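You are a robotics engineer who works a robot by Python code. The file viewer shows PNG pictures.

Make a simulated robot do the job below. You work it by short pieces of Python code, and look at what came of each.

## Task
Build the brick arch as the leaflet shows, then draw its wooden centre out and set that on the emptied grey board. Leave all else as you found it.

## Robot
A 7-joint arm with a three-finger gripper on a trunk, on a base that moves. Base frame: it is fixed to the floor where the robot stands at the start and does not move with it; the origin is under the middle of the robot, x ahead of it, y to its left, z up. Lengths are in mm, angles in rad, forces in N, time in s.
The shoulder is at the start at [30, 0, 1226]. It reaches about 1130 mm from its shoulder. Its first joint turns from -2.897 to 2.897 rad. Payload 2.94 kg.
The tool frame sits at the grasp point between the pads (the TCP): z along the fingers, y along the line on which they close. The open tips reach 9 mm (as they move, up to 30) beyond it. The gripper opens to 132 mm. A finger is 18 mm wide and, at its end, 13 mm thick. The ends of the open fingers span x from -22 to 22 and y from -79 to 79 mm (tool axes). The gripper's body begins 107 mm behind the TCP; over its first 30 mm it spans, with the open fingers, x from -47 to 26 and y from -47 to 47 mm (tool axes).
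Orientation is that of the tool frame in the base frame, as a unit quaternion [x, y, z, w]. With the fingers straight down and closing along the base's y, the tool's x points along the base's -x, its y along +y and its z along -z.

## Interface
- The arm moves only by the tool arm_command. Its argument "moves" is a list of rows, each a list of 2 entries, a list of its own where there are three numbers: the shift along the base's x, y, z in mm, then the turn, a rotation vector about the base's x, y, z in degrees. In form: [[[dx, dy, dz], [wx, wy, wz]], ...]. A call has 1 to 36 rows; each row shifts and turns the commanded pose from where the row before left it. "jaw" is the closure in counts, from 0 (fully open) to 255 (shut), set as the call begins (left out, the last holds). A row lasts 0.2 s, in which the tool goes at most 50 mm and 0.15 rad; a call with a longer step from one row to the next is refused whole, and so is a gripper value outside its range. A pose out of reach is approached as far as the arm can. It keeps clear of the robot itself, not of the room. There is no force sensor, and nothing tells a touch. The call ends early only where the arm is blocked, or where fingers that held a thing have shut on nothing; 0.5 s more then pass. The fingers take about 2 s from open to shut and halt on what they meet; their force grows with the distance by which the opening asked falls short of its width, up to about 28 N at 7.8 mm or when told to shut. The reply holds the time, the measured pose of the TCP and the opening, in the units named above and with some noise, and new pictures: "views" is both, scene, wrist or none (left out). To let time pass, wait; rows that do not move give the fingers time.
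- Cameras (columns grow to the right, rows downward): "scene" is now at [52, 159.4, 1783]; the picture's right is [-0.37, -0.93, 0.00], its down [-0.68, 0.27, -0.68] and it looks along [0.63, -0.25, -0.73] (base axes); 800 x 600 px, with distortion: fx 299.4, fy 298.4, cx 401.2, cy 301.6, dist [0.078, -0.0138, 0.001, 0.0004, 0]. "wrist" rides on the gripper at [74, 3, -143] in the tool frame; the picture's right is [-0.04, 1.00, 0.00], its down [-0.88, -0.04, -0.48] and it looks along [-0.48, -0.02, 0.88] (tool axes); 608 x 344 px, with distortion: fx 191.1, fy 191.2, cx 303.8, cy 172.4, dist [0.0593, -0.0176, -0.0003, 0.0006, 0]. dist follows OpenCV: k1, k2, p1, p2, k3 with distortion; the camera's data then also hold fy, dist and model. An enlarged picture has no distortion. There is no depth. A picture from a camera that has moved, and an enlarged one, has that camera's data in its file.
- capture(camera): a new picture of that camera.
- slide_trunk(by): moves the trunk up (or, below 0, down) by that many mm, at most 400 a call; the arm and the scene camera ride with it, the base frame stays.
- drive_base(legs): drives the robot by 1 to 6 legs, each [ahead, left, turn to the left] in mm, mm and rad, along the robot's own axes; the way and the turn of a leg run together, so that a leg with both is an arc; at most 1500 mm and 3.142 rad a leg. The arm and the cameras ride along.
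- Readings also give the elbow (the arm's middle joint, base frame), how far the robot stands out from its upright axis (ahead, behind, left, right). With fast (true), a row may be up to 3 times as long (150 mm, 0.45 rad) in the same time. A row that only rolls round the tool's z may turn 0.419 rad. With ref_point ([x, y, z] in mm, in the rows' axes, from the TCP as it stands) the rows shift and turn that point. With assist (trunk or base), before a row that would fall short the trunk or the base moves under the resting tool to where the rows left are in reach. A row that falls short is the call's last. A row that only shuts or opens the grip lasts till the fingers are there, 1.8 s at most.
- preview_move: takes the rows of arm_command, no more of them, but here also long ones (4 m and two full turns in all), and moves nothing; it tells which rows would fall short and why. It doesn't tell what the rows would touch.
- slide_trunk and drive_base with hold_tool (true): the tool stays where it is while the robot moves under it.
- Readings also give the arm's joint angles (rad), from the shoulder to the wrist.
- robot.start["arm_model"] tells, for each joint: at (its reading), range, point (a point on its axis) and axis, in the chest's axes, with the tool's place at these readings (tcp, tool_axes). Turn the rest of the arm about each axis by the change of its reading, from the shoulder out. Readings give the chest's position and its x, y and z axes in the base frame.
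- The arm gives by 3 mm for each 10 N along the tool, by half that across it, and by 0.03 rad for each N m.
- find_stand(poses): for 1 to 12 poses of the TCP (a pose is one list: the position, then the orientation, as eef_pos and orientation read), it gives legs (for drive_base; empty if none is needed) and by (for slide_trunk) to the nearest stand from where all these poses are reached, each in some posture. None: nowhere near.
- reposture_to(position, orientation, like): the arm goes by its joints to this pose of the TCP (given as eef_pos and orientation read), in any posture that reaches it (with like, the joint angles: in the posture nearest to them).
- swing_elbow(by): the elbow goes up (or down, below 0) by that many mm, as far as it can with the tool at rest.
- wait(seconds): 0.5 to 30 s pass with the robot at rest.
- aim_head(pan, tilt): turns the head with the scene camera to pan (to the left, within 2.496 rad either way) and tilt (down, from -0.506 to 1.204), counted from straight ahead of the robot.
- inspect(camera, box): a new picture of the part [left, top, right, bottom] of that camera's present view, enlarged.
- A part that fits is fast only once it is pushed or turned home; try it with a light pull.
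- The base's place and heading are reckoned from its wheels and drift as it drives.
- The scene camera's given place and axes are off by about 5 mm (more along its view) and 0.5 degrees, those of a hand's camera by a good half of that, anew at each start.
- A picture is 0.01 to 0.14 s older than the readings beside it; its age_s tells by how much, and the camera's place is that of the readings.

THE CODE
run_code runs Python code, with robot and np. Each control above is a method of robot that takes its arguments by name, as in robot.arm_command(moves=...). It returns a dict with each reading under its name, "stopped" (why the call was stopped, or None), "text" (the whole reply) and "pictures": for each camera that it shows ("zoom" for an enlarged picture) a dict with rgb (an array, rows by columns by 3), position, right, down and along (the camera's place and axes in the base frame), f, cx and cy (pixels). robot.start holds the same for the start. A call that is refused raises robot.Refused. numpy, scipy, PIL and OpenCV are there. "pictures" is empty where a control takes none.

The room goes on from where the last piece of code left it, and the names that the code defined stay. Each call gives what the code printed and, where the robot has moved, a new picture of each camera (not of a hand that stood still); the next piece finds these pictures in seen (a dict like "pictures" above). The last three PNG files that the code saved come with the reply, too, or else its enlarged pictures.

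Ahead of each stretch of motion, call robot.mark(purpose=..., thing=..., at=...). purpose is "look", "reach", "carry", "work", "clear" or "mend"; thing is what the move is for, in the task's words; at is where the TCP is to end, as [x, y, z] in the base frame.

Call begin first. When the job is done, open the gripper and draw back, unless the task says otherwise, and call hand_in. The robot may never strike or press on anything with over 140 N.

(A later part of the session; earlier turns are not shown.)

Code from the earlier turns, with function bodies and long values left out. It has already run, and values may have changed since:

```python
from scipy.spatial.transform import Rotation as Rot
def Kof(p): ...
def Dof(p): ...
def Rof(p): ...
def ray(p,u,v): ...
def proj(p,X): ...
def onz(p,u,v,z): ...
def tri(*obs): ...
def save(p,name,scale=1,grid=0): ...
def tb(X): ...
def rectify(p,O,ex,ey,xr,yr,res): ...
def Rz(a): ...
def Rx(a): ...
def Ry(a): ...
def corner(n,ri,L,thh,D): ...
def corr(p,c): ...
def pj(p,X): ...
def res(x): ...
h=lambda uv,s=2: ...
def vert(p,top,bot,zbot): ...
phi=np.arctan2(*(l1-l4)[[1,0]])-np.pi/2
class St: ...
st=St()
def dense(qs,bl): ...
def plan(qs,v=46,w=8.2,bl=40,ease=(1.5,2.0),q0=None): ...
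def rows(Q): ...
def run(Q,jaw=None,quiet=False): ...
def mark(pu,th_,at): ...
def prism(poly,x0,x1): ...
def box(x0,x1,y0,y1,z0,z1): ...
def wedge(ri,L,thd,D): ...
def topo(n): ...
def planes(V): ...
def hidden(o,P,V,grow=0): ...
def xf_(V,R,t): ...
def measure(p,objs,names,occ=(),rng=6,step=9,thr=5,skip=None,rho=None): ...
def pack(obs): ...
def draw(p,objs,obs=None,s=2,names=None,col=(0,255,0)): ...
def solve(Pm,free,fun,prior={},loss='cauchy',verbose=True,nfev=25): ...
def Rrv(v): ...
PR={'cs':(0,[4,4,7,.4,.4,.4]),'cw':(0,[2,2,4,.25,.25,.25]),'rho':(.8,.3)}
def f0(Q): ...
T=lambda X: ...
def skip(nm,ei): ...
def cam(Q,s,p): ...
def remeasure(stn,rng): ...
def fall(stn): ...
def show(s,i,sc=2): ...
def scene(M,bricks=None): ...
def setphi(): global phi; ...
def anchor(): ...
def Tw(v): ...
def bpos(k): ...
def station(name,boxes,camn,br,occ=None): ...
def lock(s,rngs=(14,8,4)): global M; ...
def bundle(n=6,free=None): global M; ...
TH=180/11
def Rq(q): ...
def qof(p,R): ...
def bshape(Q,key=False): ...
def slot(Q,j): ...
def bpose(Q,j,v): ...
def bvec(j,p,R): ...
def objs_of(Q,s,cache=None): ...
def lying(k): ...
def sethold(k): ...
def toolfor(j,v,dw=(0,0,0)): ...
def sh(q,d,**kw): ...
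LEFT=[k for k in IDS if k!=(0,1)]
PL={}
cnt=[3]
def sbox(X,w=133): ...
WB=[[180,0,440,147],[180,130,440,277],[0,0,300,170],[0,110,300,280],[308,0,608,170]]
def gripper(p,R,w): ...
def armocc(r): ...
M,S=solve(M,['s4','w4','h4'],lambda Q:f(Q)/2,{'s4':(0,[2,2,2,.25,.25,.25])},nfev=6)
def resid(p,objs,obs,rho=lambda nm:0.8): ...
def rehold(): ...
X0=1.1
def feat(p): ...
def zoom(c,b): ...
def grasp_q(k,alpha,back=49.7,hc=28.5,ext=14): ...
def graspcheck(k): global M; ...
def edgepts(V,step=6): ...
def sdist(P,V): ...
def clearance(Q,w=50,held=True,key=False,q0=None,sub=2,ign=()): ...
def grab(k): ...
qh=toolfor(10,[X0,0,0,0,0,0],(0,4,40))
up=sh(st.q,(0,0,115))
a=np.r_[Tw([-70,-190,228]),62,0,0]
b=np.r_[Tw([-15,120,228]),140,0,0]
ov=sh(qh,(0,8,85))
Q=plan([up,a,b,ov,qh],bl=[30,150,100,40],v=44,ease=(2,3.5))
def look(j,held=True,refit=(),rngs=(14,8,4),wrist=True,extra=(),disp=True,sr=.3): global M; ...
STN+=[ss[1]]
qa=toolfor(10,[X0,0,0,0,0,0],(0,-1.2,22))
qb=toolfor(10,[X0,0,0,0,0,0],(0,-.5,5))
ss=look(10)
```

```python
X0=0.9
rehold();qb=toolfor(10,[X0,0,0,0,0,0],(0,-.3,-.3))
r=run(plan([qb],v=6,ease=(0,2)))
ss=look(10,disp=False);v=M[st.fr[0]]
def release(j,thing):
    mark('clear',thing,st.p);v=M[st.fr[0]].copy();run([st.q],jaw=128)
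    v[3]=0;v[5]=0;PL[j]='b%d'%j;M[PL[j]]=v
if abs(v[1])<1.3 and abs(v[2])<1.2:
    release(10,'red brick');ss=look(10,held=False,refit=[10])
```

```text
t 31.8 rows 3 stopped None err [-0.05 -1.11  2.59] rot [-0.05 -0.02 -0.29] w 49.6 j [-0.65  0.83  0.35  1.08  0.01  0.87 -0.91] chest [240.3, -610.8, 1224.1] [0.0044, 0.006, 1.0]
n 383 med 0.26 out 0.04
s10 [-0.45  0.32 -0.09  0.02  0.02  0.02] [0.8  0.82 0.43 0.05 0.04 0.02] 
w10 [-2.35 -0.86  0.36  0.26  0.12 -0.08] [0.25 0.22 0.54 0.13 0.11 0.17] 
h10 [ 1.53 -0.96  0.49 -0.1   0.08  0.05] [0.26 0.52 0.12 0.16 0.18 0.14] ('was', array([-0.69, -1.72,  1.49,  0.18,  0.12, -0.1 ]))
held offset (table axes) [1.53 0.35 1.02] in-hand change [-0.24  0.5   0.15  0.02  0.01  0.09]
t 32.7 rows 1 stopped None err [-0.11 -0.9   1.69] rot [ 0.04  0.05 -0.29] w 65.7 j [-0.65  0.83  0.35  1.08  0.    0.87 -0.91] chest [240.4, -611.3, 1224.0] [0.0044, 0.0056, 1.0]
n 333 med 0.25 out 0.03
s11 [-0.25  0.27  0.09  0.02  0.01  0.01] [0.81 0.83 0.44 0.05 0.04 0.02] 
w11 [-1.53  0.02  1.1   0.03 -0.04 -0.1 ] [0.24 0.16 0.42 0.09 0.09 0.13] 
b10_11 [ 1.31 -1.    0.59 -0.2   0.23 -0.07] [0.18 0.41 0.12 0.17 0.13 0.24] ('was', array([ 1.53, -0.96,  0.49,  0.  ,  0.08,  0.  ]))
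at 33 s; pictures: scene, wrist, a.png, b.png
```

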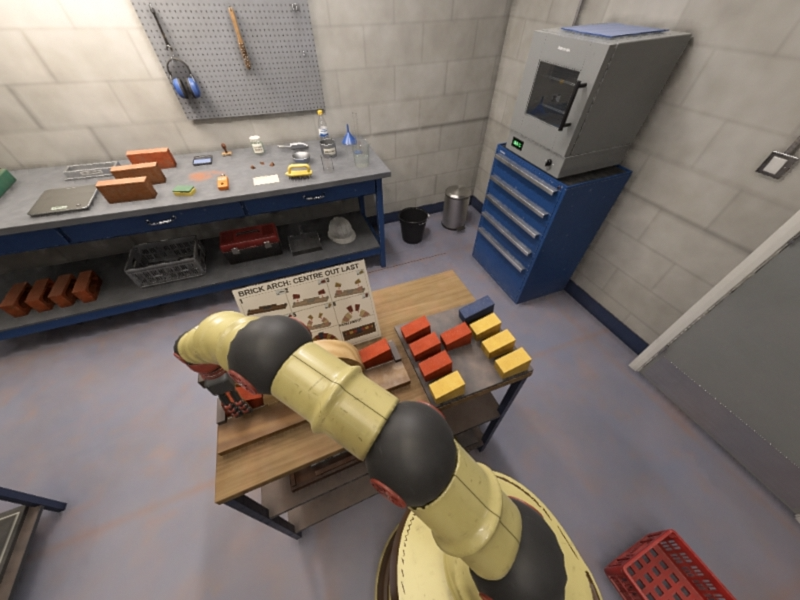

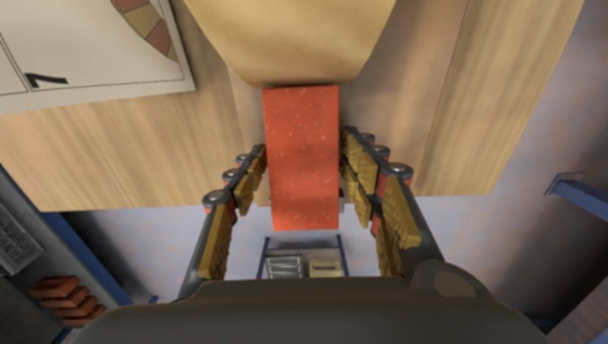

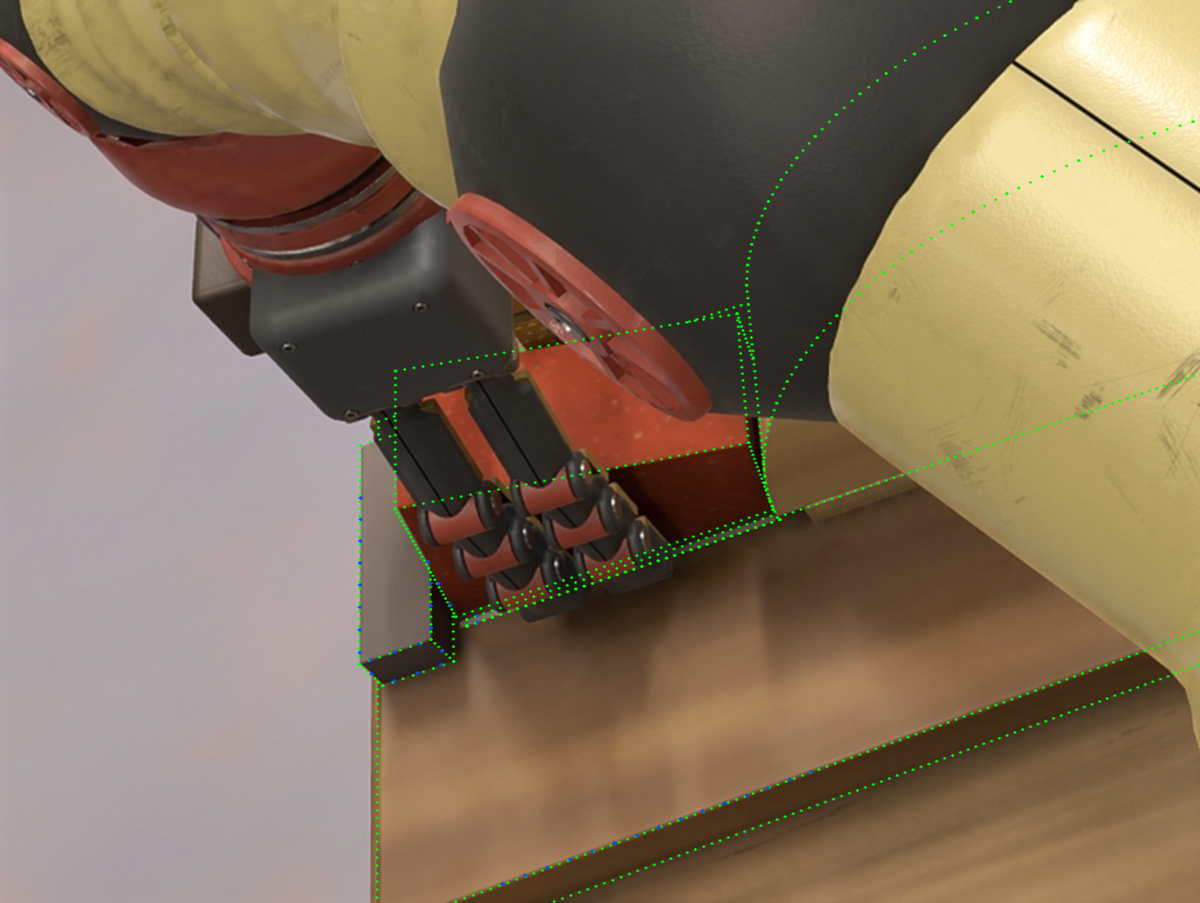

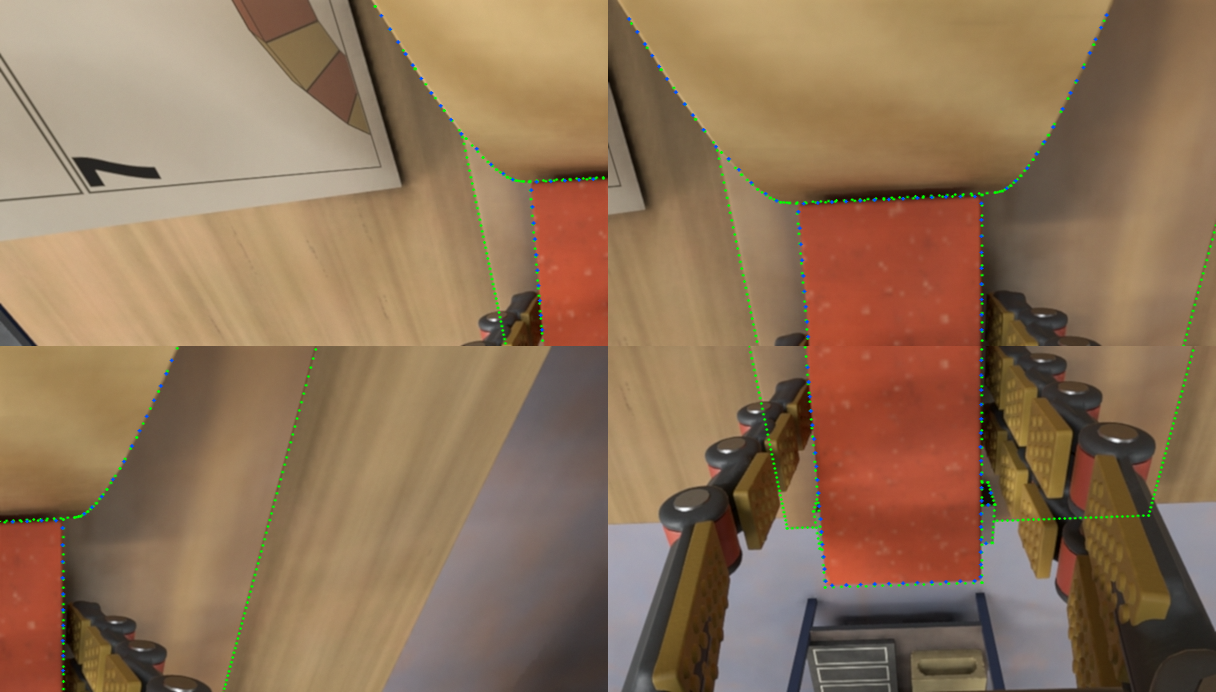

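```python
STN+=[ss[1]]
keys={}
for s in STN:
    for j,k in s.get('pl',{}).items():keys[k]=j
for j,k in PL.items():keys[k]=j
old={k:bpose(M,j,M[k]) for k,j in keys.items()}
def slot(Q,j):
    R1=Rz(np.radians(Q['O'][3]));R=R1@Rx(np.radians(90-(j+.5)*TH));return Q['O'][:3]+R1@[1.0,-.1,.86]+R@[0,0,210.],R
for k,j in keys.items():M[k]=bvec(j,*old[k])
print({j:M[k] for j,k in PL.items()})
def Q_(x,y,z,psi,tau):return np.r_[Tw([x,y,z]),psi,tau,0]
g=grasp_q((0,0),0)
Q=plan([sh(st.q,(0,0,105)),Q_(-45,110,218,150,0),Q_(-130,-160,215,60,0),sh(g,(0,0,105)),g],bl=[30,100,150,35],v=44,ease=(2,4.5));print(len(Q));c=clearance(Q,62,False);print(c)
assert c[0]>3
mark('reach','yellow brick',g);r=run(Q,jaw=134);s=graspcheck((0,0))
```

```text
{0: array([-0.13,  0.23, -0.86,  0.04, -0.19,  0.11]), 10: array([ 0.31, -0.14,  0.57, -0.2 ,  0.23, -0.07])}
30
5 10 | 5 10 | 6 10 | 42 10 | 44 cen | 36 cen | 30 cen | 26 cen | 25 cen | 25 cen | 26 cen | 28 cen | 34 cen | 41 cen | 44 cen | 45 cen | 46 cen | 48 cen | 61 cen | 74 cen | 80 0 | 77 0 | 85 0 | 77 (0, 0) | 59 (0, 0) | 20 (0, 0) | 3 (0, 0) | 3 (0, 0) | 3 (0, 0) | 3 (0, 0)
(np.float64(3.4), 999)
t 39.9 rows 30 stopped None err [-0.08 -1.65  1.02] rot [0.18 0.15 0.15] w 62.5 j [0.35 0.15 0.74 1.9  0.01 0.34 1.21] chest [239.8, -617.2, 1225.9] [0.0037, 0.0005, 1.0]
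w12 [-0.16 -0.68  0.57 -0.13  0.04  0.08]
brick in camera [ -0.21 -17.63 167.18] in tool [ 5.09  2.42 13.63]
at 40 s; pictures: scene, wrist, a.png
```

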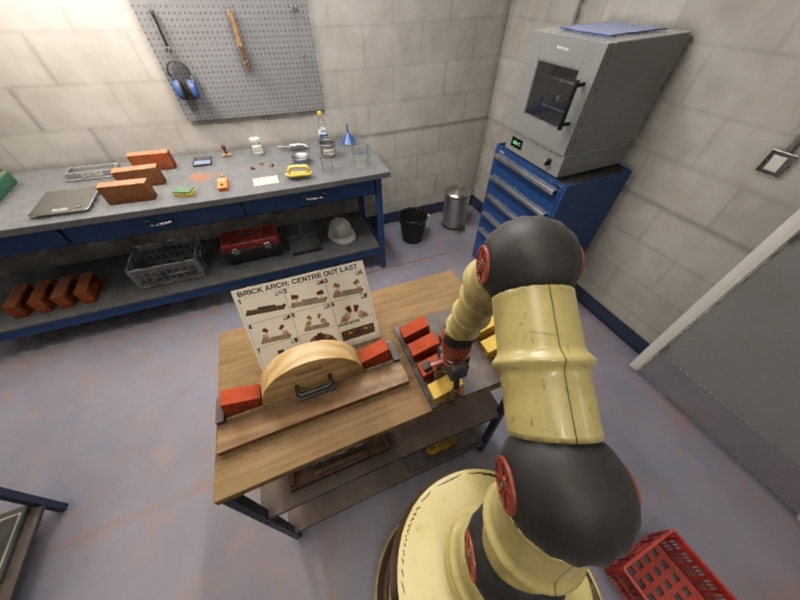

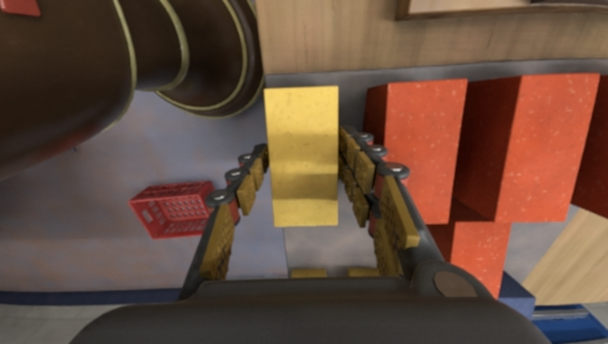

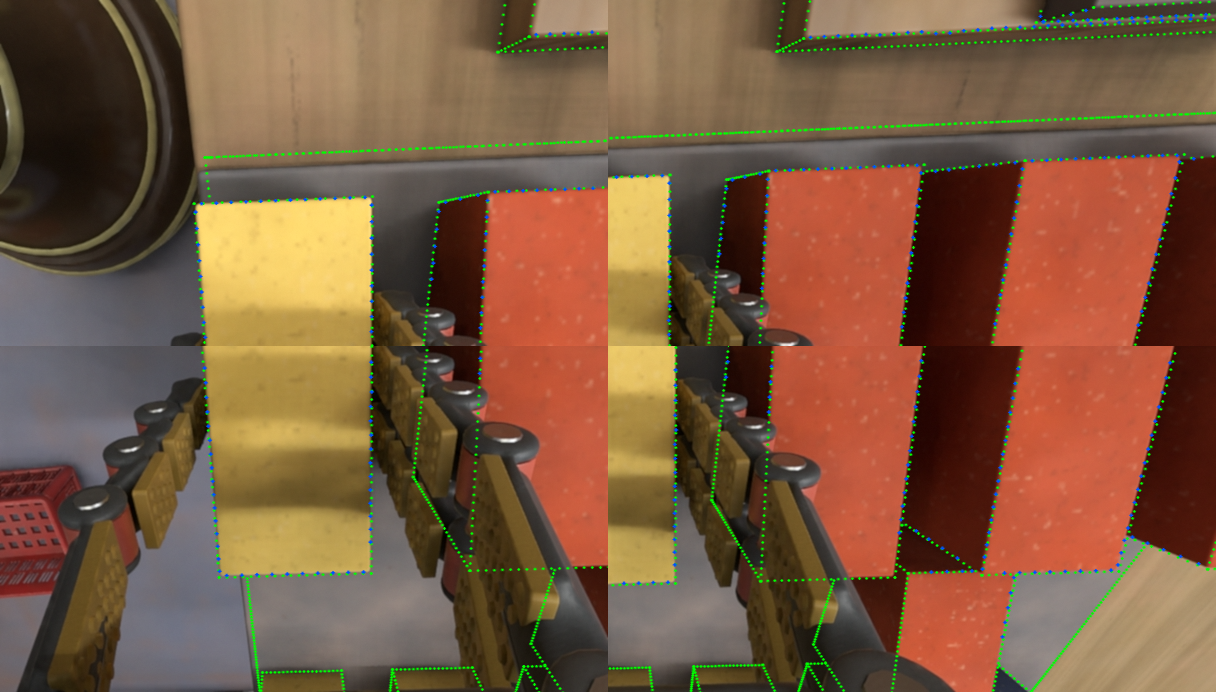

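```python
STN.append(st.gs)
c2,s2=np.cos(np.radians(TH/2)),np.sin(np.radians(TH/2))
sgn=lambda j:1 if j<5 else -1
def tops():
    for j in sorted(PL):
        v=M[PL[j]];print(j,'x %.1f rad %.1f bed %.1f top %.1f'%(v[0],v[2],sgn(j)*v[1]*c2+v[2]*s2,sgn(j)*v[1]*c2-v[2]*s2),'rot',v[3:])
def survey(refit,disp=False,rngs=(8,4)):
    ss=look(0,held=False,refit=refit,wrist=False,rngs=rngs,extra=[sbox(slot(M,9)[0]),sbox(slot(M,7)[0]),sbox(slot(M,3)[0])],disp=False);tops()
    if disp:save(show(ss[0],1,1.6),'c.png')
    return ss
def vtar(j,rho,bed,x=0):return np.array([x,sgn(j)*(bed-rho*s2)/c2,rho,0,0,0])
def grab(k):
    r=run([st.q],jaw=255);assert 47<r['width']<52,r['width']
    p,R=lying(k);st.H=(st.R.T@(p-st.p),st.R.T@R);st.H[0][1]=0.;LEFT.remove(k)
    st.C[0][0]=-.2;st.C[0][1]+=.3
survey([0,10])
grab((0,0))
qh=toolfor(1,vtar(1,3,9));qa=toolfor(1,vtar(1,30,60))
Q=plan([sh(st.q,(0,0,112)),qa,qh],bl=[30,35],v=38,ease=(2,4));print(len(Q));c=clearance(Q);print(c)
assert min(c)>3
mark('carry','yellow brick',toolfor(1,np.zeros(6)));r=run(Q);ss=look(1)
```

```text
n 1098 med 0.27 out 0.06
s13 [-0.3   0.39  0.08  0.03  0.01  0.01] [0.48 0.37 0.2  0.02 0.03 0.01] 
b0_13 [-0.28  0.13 -0.75  0.13  0.02 -0.04] [0.61 0.95 0.11 0.2  0.18 0.16] ('was', array([-0.13,  0.23, -0.86,  0.04, -0.19,  0.11]))
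b10_13 [-4.65 -6.54 -1.56 -0.29  0.33  1.  ] [0.76 1.16 0.3  0.19 0.15 0.16] ('was', array([ 0.31, -0.14,  0.57, -0.2 ,  0.23, -0.07]))
0 x -0.3 rad -0.7 bed 0.0 top 0.2 rot [ 0.13  0.02 -0.04]
10 x -4.7 rad -1.6 bed 6.2 top 6.7 rot [-0.29  0.33  1.  ]
t 41.3 rows 1 stopped None err [-0.3  -1.2   0.92] rot [0.18 0.15 0.15] w 50.1 j [0.35 0.15 0.74 1.9  0.   0.34 1.22] chest [240.0, -617.3, 1225.8] [0.0039, 0.0004, 1.0]
14
12 (1, 0) / 5 board | 12 (1, 0) / 25 board | 12 (1, 0) / 34 (1, 0) | 36 (1, 0) / 29 (1, 0) | 60 (1, 0) / 42 (1, 0) | 61 0 / 55 (1, 0) | 36 0 / 56 0 | 38 0 / 31 0 | 45 0 / 34 0 | 56 0 / 43 0 | 57 cen / 30 cen | 39 0 / 14 cen | 25 0 / 7 cen | 20 0 / 4 cen
(np.float64(12.4), np.float64(4.3))
t 45.3 rows 14 stopped None err [-0.56 -1.99  0.39] rot [ 0.12  0.14 -0.16] w 50.1 j [-0.21  0.41  0.5   1.51 -0.39  0.81  2.06] chest [241.2, -614.1, 1225.3] [0.0054, 0.0029, 1.0]
n 568 med 0.3 out 0.03
s14 [-0.94  0.31  0.59  0.03  0.02 -0.02] [0.72 0.63 0.48 0.04 0.04 0.02] 
w14 [ 0.51 -0.07  0.27  0.16  0.18 -0.11] [0.24 0.09 0.16 0.03 0.07 0.1 ] 
h14 [ 1.05  7.74  3.37  0.13 -0.03 -0.16] [0.07 0.16 0.07 0.13 0.09 0.13] ('was', array([-0.03,  8.21,  3.46,  0.15, -0.26, -0.26]))
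held offset (table axes) [1.05 0.15 8.45] in-hand change [ 0.08  0.26  0.17 -0.17 -0.01 -0.06]
at 45 s; pictures: scene, wrist, a.png, b.png
```

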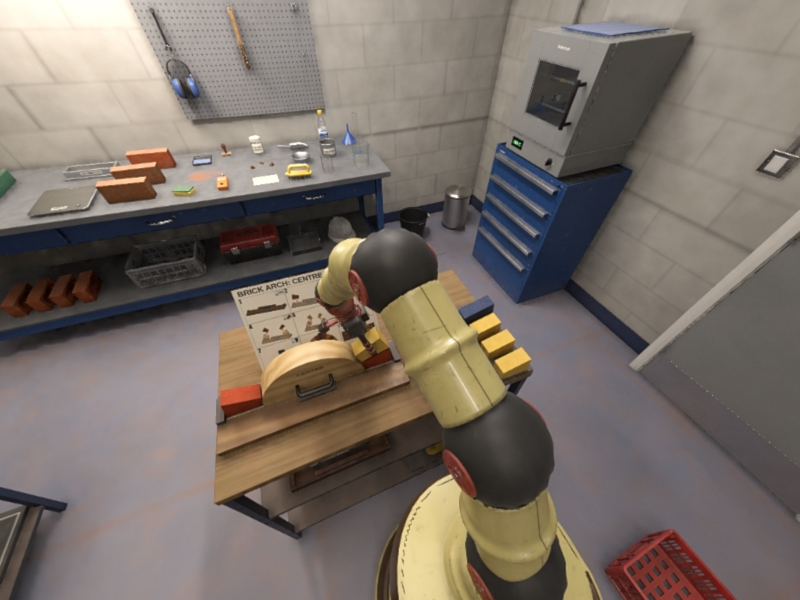

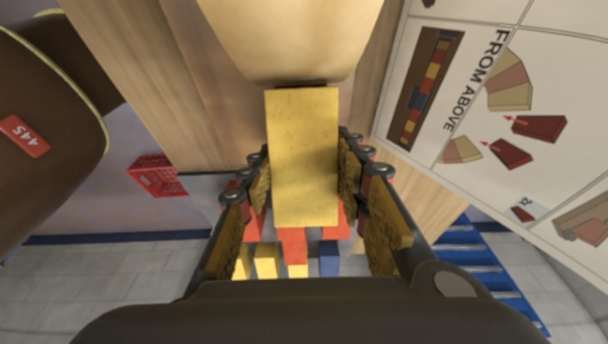

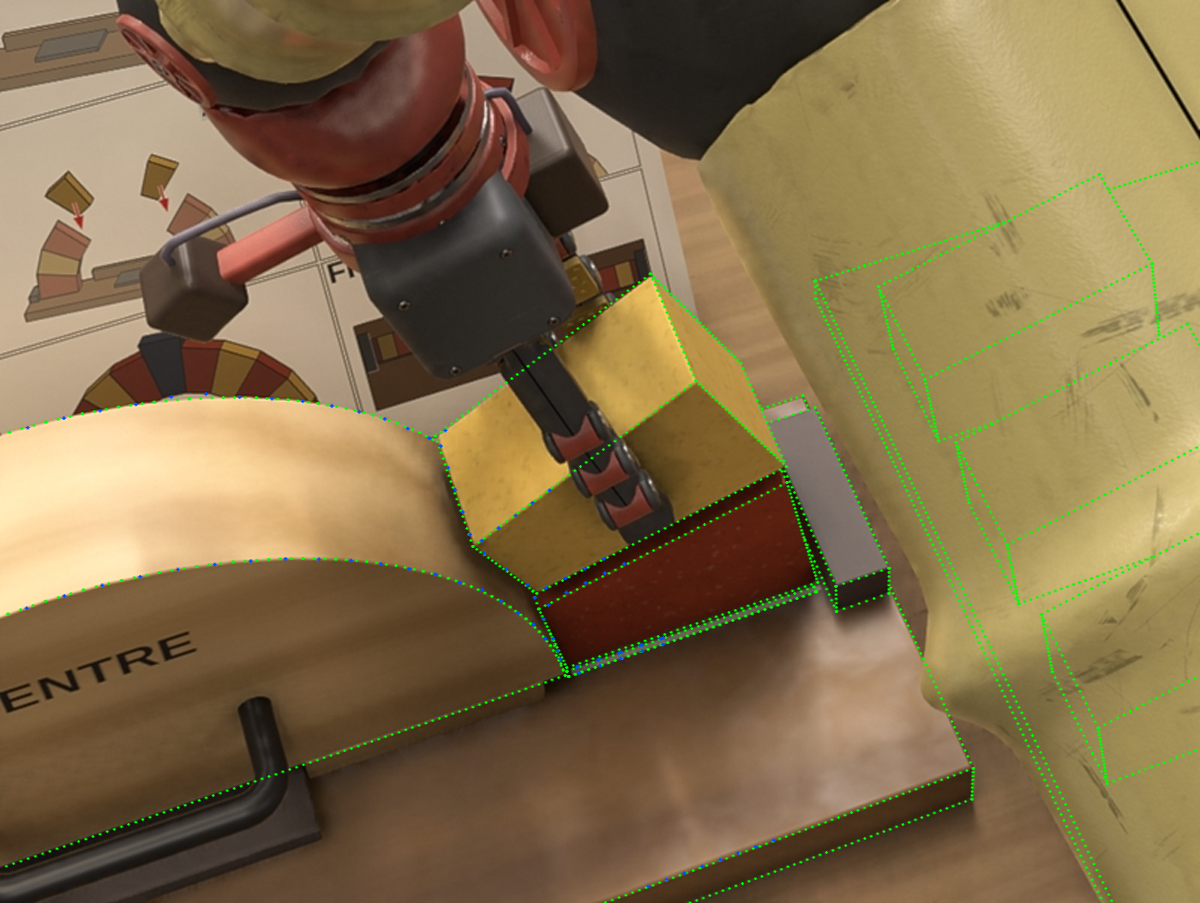

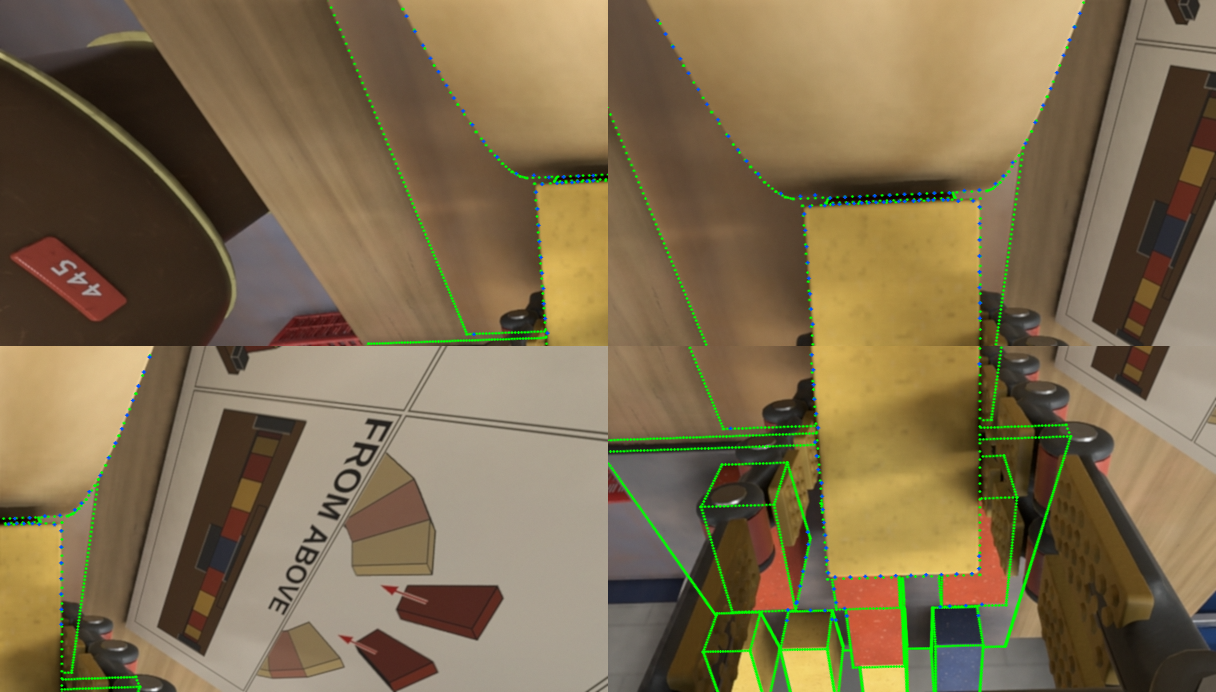

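```python
hs=(st.ss,st.fr,st.held)
PL[10]='b10_11'
def topof(Q,j):
    v=Q[PL[j]];return sgn(j)*v[1]*c2-v[2]*s2
def under(j):return None if j in(0,10) else j-sgn(j)
def survey(refit,disp=True,rngs=(6,3),boxes=None,hold=None):
    global M
    cnt[0]+=1;n=cnt[0];seen['scene']=robot.capture(camera='scene')['pictures']['scene']
    s=station('s%d'%n,boxes or [sbox(Tw([0,0,100]),230),sbox(slot(M,9)[0]),sbox(slot(M,1)[0]),sbox(Tw([0,0,170]))],'scene',LEFT,armocc(st.r));fr=[];pr={s['k']:(0,[1,1,1,.1,.1,.1])}
    for i in refit:
        key='b%d_%d'%(i,n);M[key]=M[PL[i]].copy();PL[i]=key;fr.append(key);m=M[key].copy();m[3]=0;pr[key]=(m,[3,3,3,.15,1,.2])
    s['pl']=dict(PL)
    if hold:s['pl'].update(hold);s['no']=list(hold)
    def beds(Q):return np.repeat([(sgn(j)*Q[PL[j]][1]*c2+Q[PL[j]][2]*s2-(0 if under(j) is None else topof(Q,under(j))))/.4 for j in refit if j!=5],25)
    for rng in rngs:
        remeasure([s],rng);f=fall([s]);M,S=solve(M,[s['k']]+fr,lambda Q:np.r_[f(Q)/(rng/3),beds(Q)],pr,verbose=False,nfev=6)
    print(s['k'],M[s['k']]);tops();st.sv=s
    if disp:save(show(s,0,1.6),'c.png')
    return s
s=survey([10],hold={1:hs[1][0]},disp=False);save(show(s,1,2),'a.png');save(zoom('scene',sbox(slot(M,10)[0],75)),'b.png',1.5)
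```

```text
s15 [-0.81  0.18  0.2   0.03  0.02 -0.01]
0 x -0.3 rad -0.7 bed 0.0 top 0.2 rot [ 0.13  0.02 -0.04]
10 x -0.0 rad 0.3 bed 0.0 top -0.1 rot [-0.07  0.27  0.2 ]
at 45 s; pictures: a.png, b.png
```

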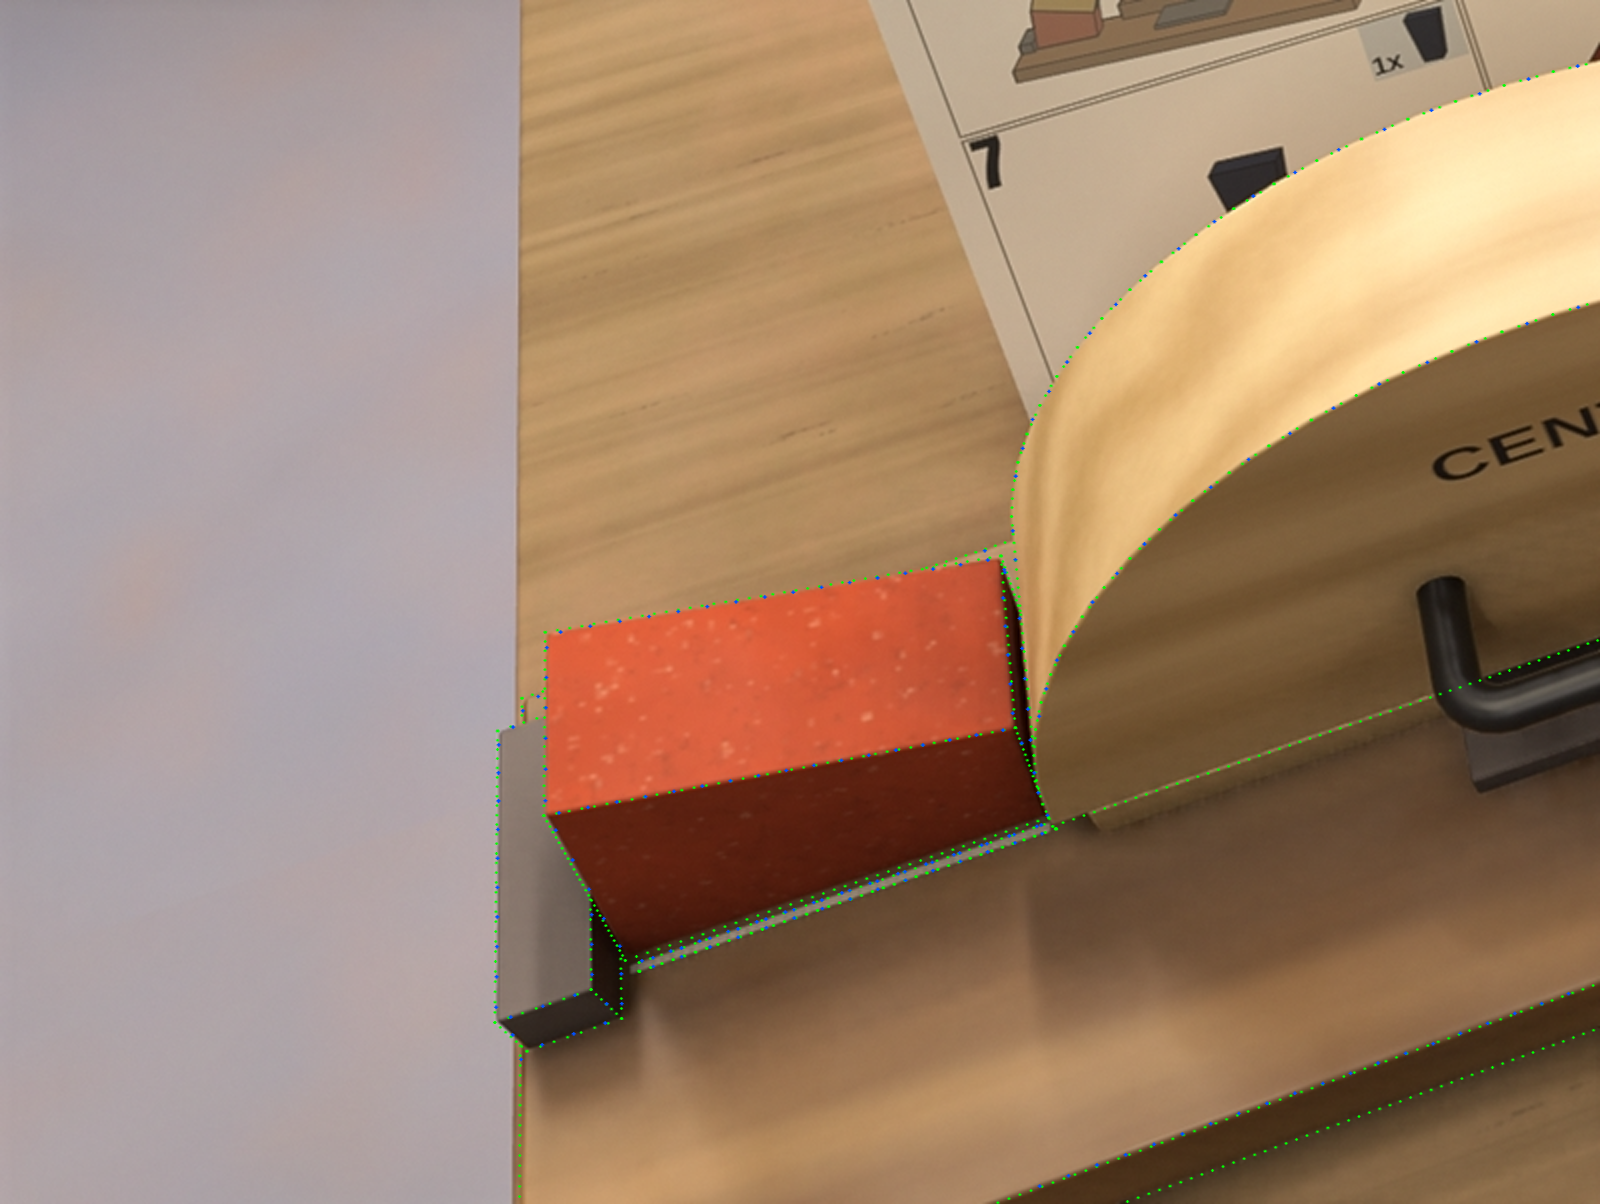

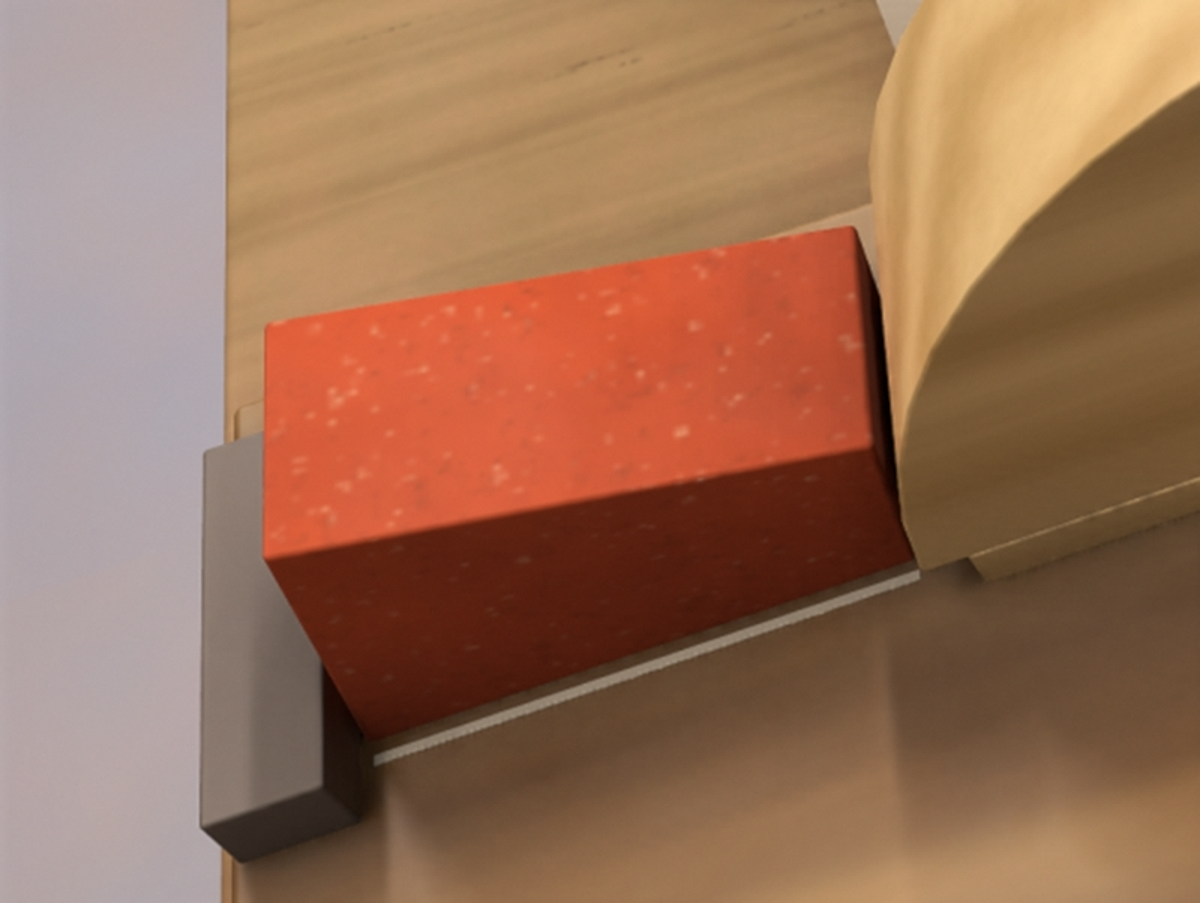

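```python
st.ss,st.fr,st.held=hs;STN.append(st.ss[1])
def setdown(j,rho=-.3,press=.5,v=6,x=0):
    rehold();q=toolfor(j,vtar(j,rho,topof(M,under(j))-press,x));qa=toolfor(j,vtar(j,rho+.2,topof(M,under(j))+3,x))
    run(plan([qa,q],v=v,bl=2,ease=(0,2)));look(j);v=M[st.fr[0]];bed=sgn(j)*v[1]*c2+v[2]*s2-topof(M,under(j))
    print('==> x %.1f rad %.1f gap %.1f'%(v[0],v[2],bed),v[3:]);return abs(v[0])<1.6 and -1.8<v[2]<.8 and bed<1.2
if setdown(1):
    release(1,'yellow brick');look(1,held=False,refit=[1]);tops()
```

```text
t 46.1 rows 3 stopped None err [0.37 0.32 0.18] rot [-0.03 -0.07  0.12] w 50.1 j [-0.21  0.42  0.51  1.52 -0.4   0.79  2.08] chest [240.8, -614.2, 1225.3] [0.0051, 0.0028, 1.0]
n 518 med 0.23 out 0.03
s16 [-0.15  0.35  0.14  0.03  0.01 -0.01] [0.74 0.63 0.49 0.04 0.04 0.02] 
w16 [-0.52  0.07  0.44  0.1   0.23 -0.06] [0.25 0.16 0.28 0.1  0.07 0.12] 
h16 [-0.28  0.37  0.18  0.01  0.15  0.46] [0.08 0.26 0.1  0.16 0.1  0.14] ('was', array([-0.5 ,  0.88, -0.09, -0.05, -0.03,  0.29]))
held offset (table axes) [-0.28 -0.02  0.41] in-hand change [ 0.09  0.31  0.16 -0.04 -0.01 -0.05]
==> x -0.3 rad 0.2 gap 0.2 [0.01 0.15 0.46]
t 47.1 rows 1 stopped None err [-0.29 -0.98  0.68] rot [ 0.13 -0.06  0.28] w 65.8 j [-0.21  0.42  0.51  1.51 -0.4   0.79  2.08] chest [240.9, -614.8, 1223.5] [0.0047, 0.0027, 1.0]
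n 499 med 0.25 out 0.05
s17 [-0.12  0.37  0.2   0.03  0.   -0.  ] [0.74 0.63 0.49 0.04 0.04 0.02] 
w17 [ 0.3   1.03  0.33  0.16  0.22 -0.04] [0.21 0.07 0.19 0.03 0.06 0.09] 
b1_17 [-0.03  0.07 -0.02 -0.08  0.33 -0.13] [0.11 0.17 0.09 0.17 0.1  0.21] ('was', array([-0.28,  0.37,  0.18,  0.  ,  0.15,  0.  ]))
0 x -0.3 rad -0.7 bed 0.0 top 0.2 rot [ 0.13  0.02 -0.04]
1 x -0.0 rad -0.0 bed 0.1 top 0.1 rot [-0.08  0.33 -0.13]
10 x -0.0 rad 0.3 bed 0.0 top -0.1 rot [-0.07  0.27  0.2 ]
at 47 s; pictures: scene, wrist, a.png, b.png
```

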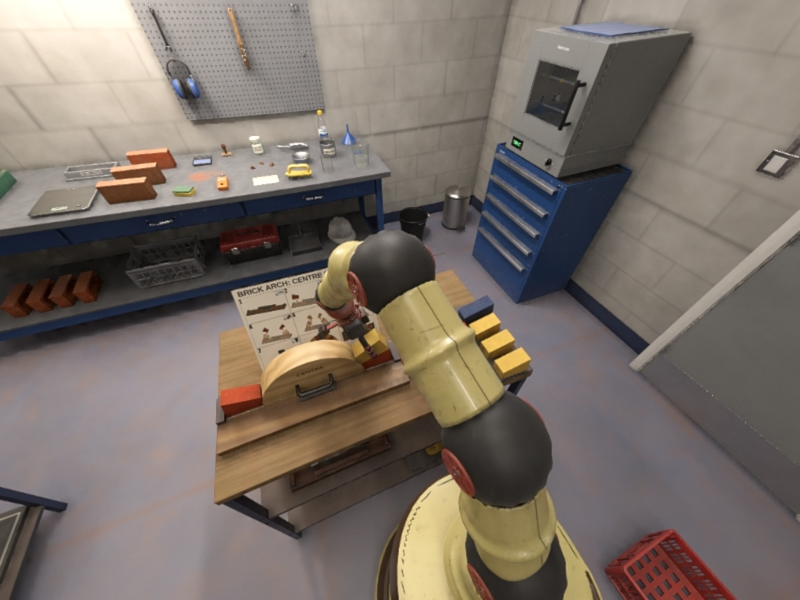

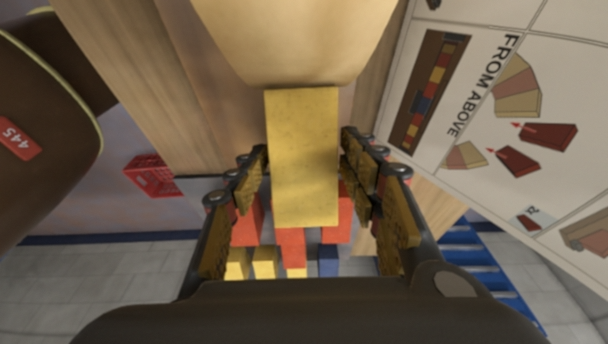

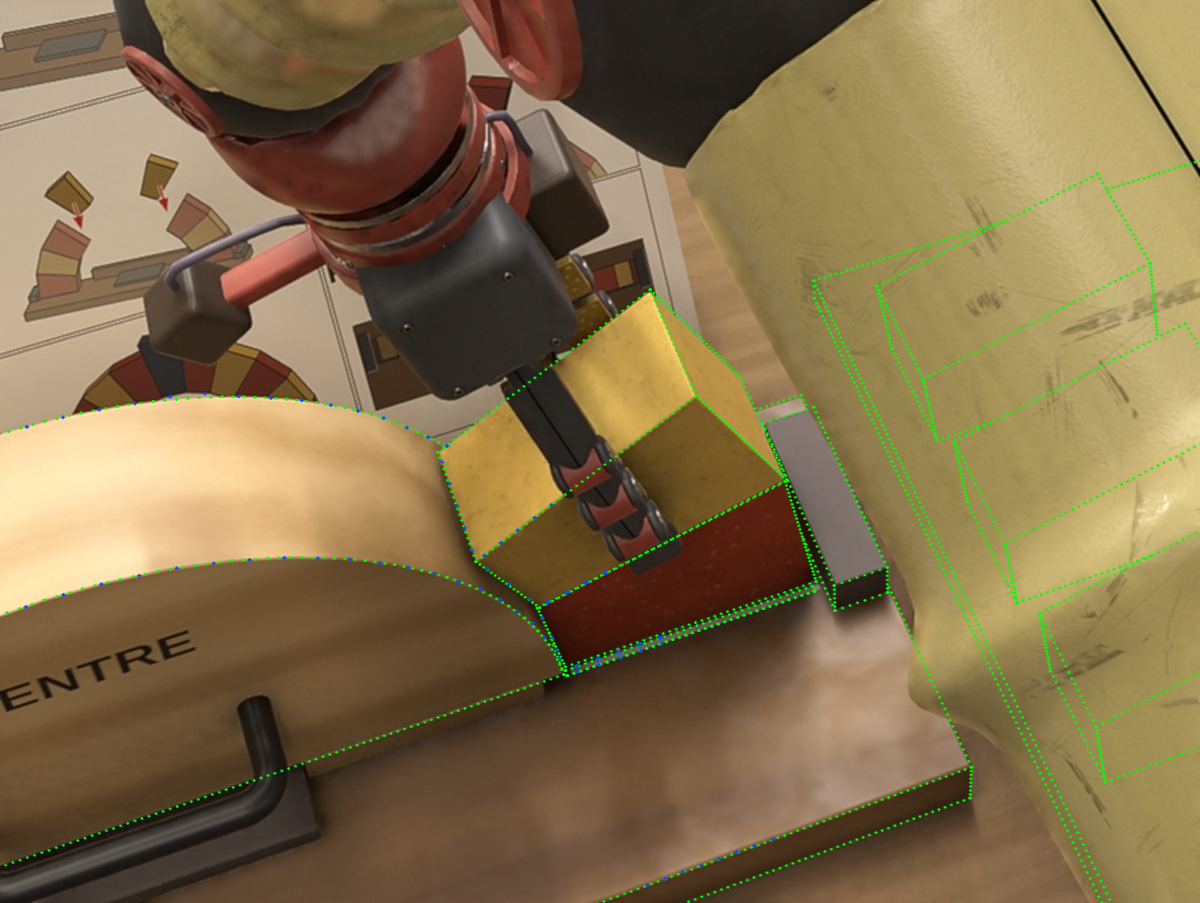

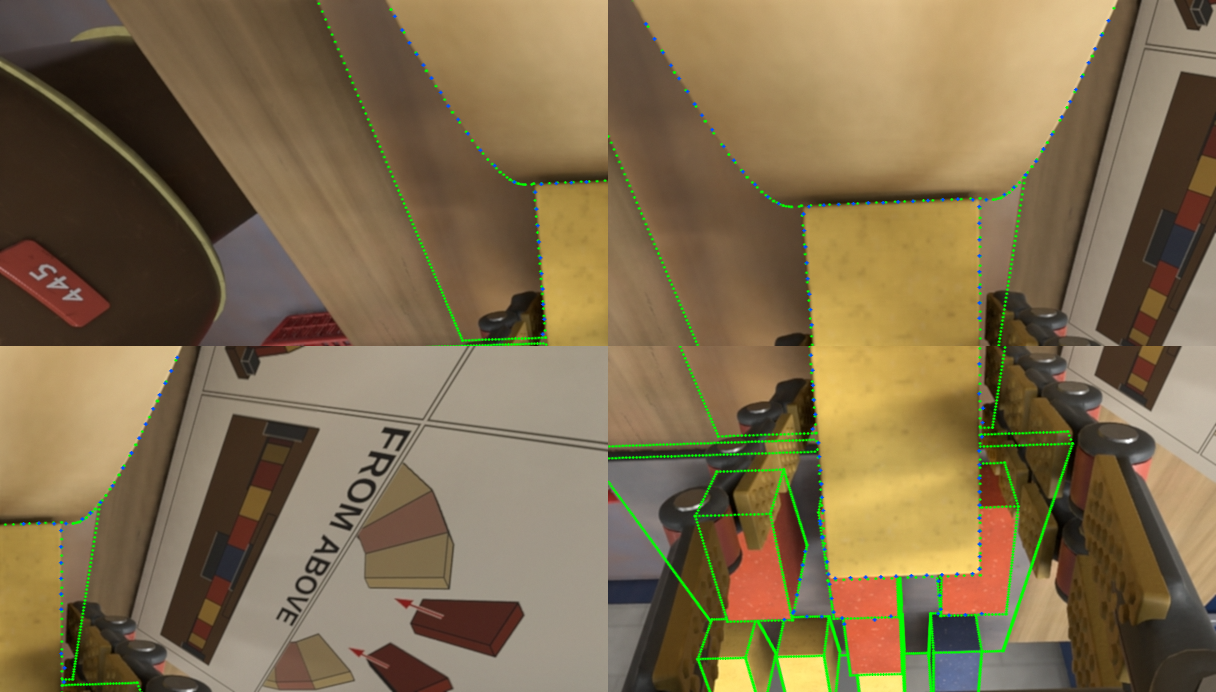

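```python
g=grasp_q((0,2),0)
Q=plan([sh(st.q,(0,-45,105),tau=-12),sh(g,(0,0,105)),g],bl=[28,35],v=44,ease=(2,4.5));print(len(Q));c=clearance(Q,62,False);print(c)
assert c[0]>2.5
mark('reach','yellow brick',g);r=run(Q,jaw=132);s=graspcheck((0,2));survey([0,1,10],disp=False)
```

```text
18
4 1 | 4 1 | 4 1 | 10 1 | 44 1 | 66 0 | 93 0 | 77 (1, 0) | 60 (2, 0) | 51 (1, 0) | 58 (2, 1) | 49 (2, 1) | 57 (0, 2) | 21 (0, 2) | 3 (0, 2) | 3 (0, 2) | 3 (0, 2) | 3 (0, 2)
(np.float64(3.4), 999)
t 51.3 rows 18 stopped None err [-1.84 -2.07  1.52] rot [-0.02 -0.16  0.15] w 62.2 j [0.79 0.43 0.55 1.64 0.01 0.52 0.78] chest [240.6, -620.2, 1223.9] [0.0038, -0.0014, 1.0]
w18 [ 1.27 -1.05 -0.58  0.01  0.1   0.  ]
brick in camera [  1.07 -18.53 167.11] in tool [ 5.55  4.12 14.13]
s19 [-0.35  0.04  0.38  0.01  0.01  0.  ]
0 x -0.3 rad -1.0 bed 0.0 top 0.3 rot [ 0.04  0.27 -0.33]
1 x -0.2 rad -0.3 bed 0.3 top 0.4 rot [-0.05  0.28 -0.19]
10 x -0.1 rad 0.3 bed 0.0 top -0.1 rot [-0.07  0.29  0.39]
at 51 s; pictures: scene, wrist, a.png
```

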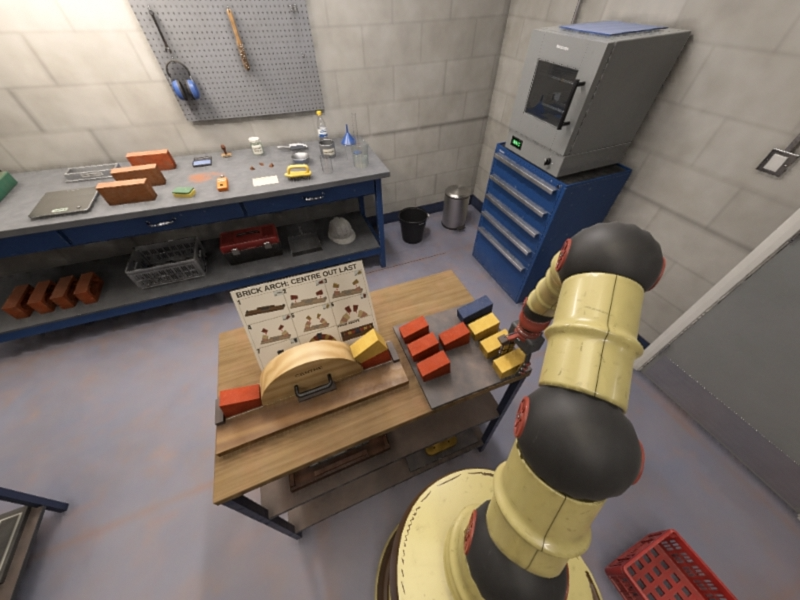

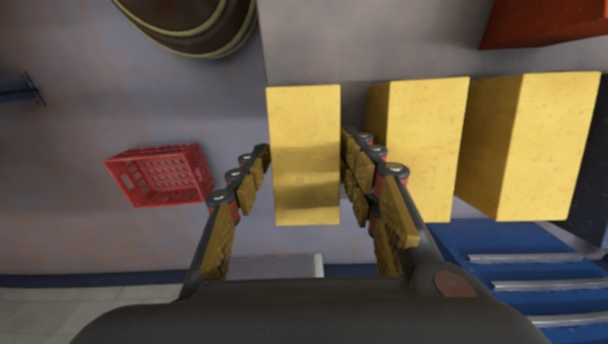

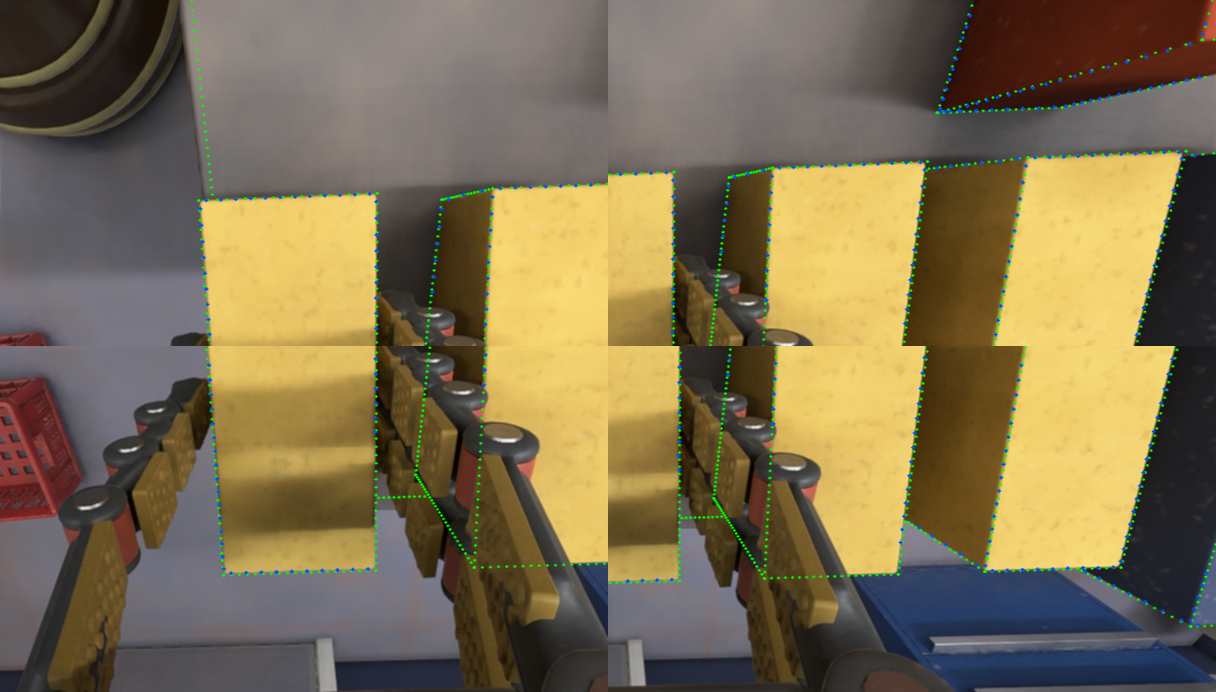

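```python
STN.append(st.gs)
def shift_anchor(d): st.p=st.p+Rz(phi)@np.array(d,float);st.q[:3]=st.p
shift_anchor([-.4,-1.4,1.0])
grab((0,2))
qh=toolfor(9,vtar(9,4,9,-1.5));qa=toolfor(9,vtar(9,36,62,-1.5))
Q=plan([sh(st.q,(0,0,85)),Q_(-150,-230,200,62,0),Q_(-45,90,236,148,-8),qa,qh],bl=[40,200,100,35],v=46,ease=(2,4));print(len(Q));c=clearance(Q);print(c)
assert min(c)>3 and 'every' in robot.preview_move(moves=rows(Q))['text']
mark('carry','yellow brick',toolfor(9,np.zeros(6)));r=run(Q);ss=look(9)
```

```text
t 52.9 rows 1 stopped None err [-0.59  0.59  0.02] rot [0.18 0.15 0.15] w 49.5 j [0.79 0.44 0.55 1.64 0.01 0.52 0.78] chest [241.0, -619.9, 1223.8] [0.0041, -0.0012, 1.0]
29
13 (1, 2) / 6 board | 13 (1, 2) / 30 board | 12 (1, 2) / 30 (1, 2) | 46 (1, 2) / 26 (1, 2) | 68 (1, 0) / 47 (1, 0) | 43 (1, 0) / 33 (1, 0) | 46 (1, 0) / 37 (1, 0) | 61 (1, 0) / 44 (1, 0) | 78 (1, 0) / 62 (1, 0) | 84 1 / 77 0 | 79 1 / 68 1 | 75 1 / 59 1 | 67 cen / 51 1 | 58 cen / 48 1 | 54 cen / 35 cen | 48 cen / 24 cen | 42 cen / 21 cen | 37 cen / 22 cen | 36 cen / 24 cen | 36 cen / 24 cen | 36 cen / 22 cen | 38 cen / 18 cen | 43 cen / 17 cen | 50 cen / 18 cen | 58 cen / 22 cen | 61 cen / 28 cen | 43 10 / 19 cen | 27 10 / 9 cen | 21 10 / 6 cen
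(np.float64(12.1), np.float64(5.5))
t 59.1 rows 29 stopped None err [0.23 2.57 0.05] rot [-0.1   0.15  0.11] w 49.5 j [-0.55  0.61  0.42  1.25  0.37  0.74 -1.28] chest [242.3, -610.3, 1224.6] [0.0051, 0.0056, 1.0]
n 519 med 0.27 out 0.05
s20 [ 0.35  0.33 -0.49  0.04  0.    0.01] [0.71 0.79 0.68 0.04 0.04 0.02] 
w20 [-1.27  1.72  0.58  0.37  0.15 -0.01] [0.25 0.2  0.35 0.1  0.09 0.12] 
h20 [-0.73 -6.28  7.98 -0.34 -0.02  0.16] [0.18 0.33 0.07 0.15 0.12 0.13] ('was', array([-1.71, -6.45,  7.31, -0.06,  0.15, -0.02]))
held offset (table axes) [-0.73  4.65  9.03] in-hand change [-0.12 -0.03 -0.05 -0.09  0.07 -0.09]
at 59 s; pictures: scene, wrist, a.png, b.png
```

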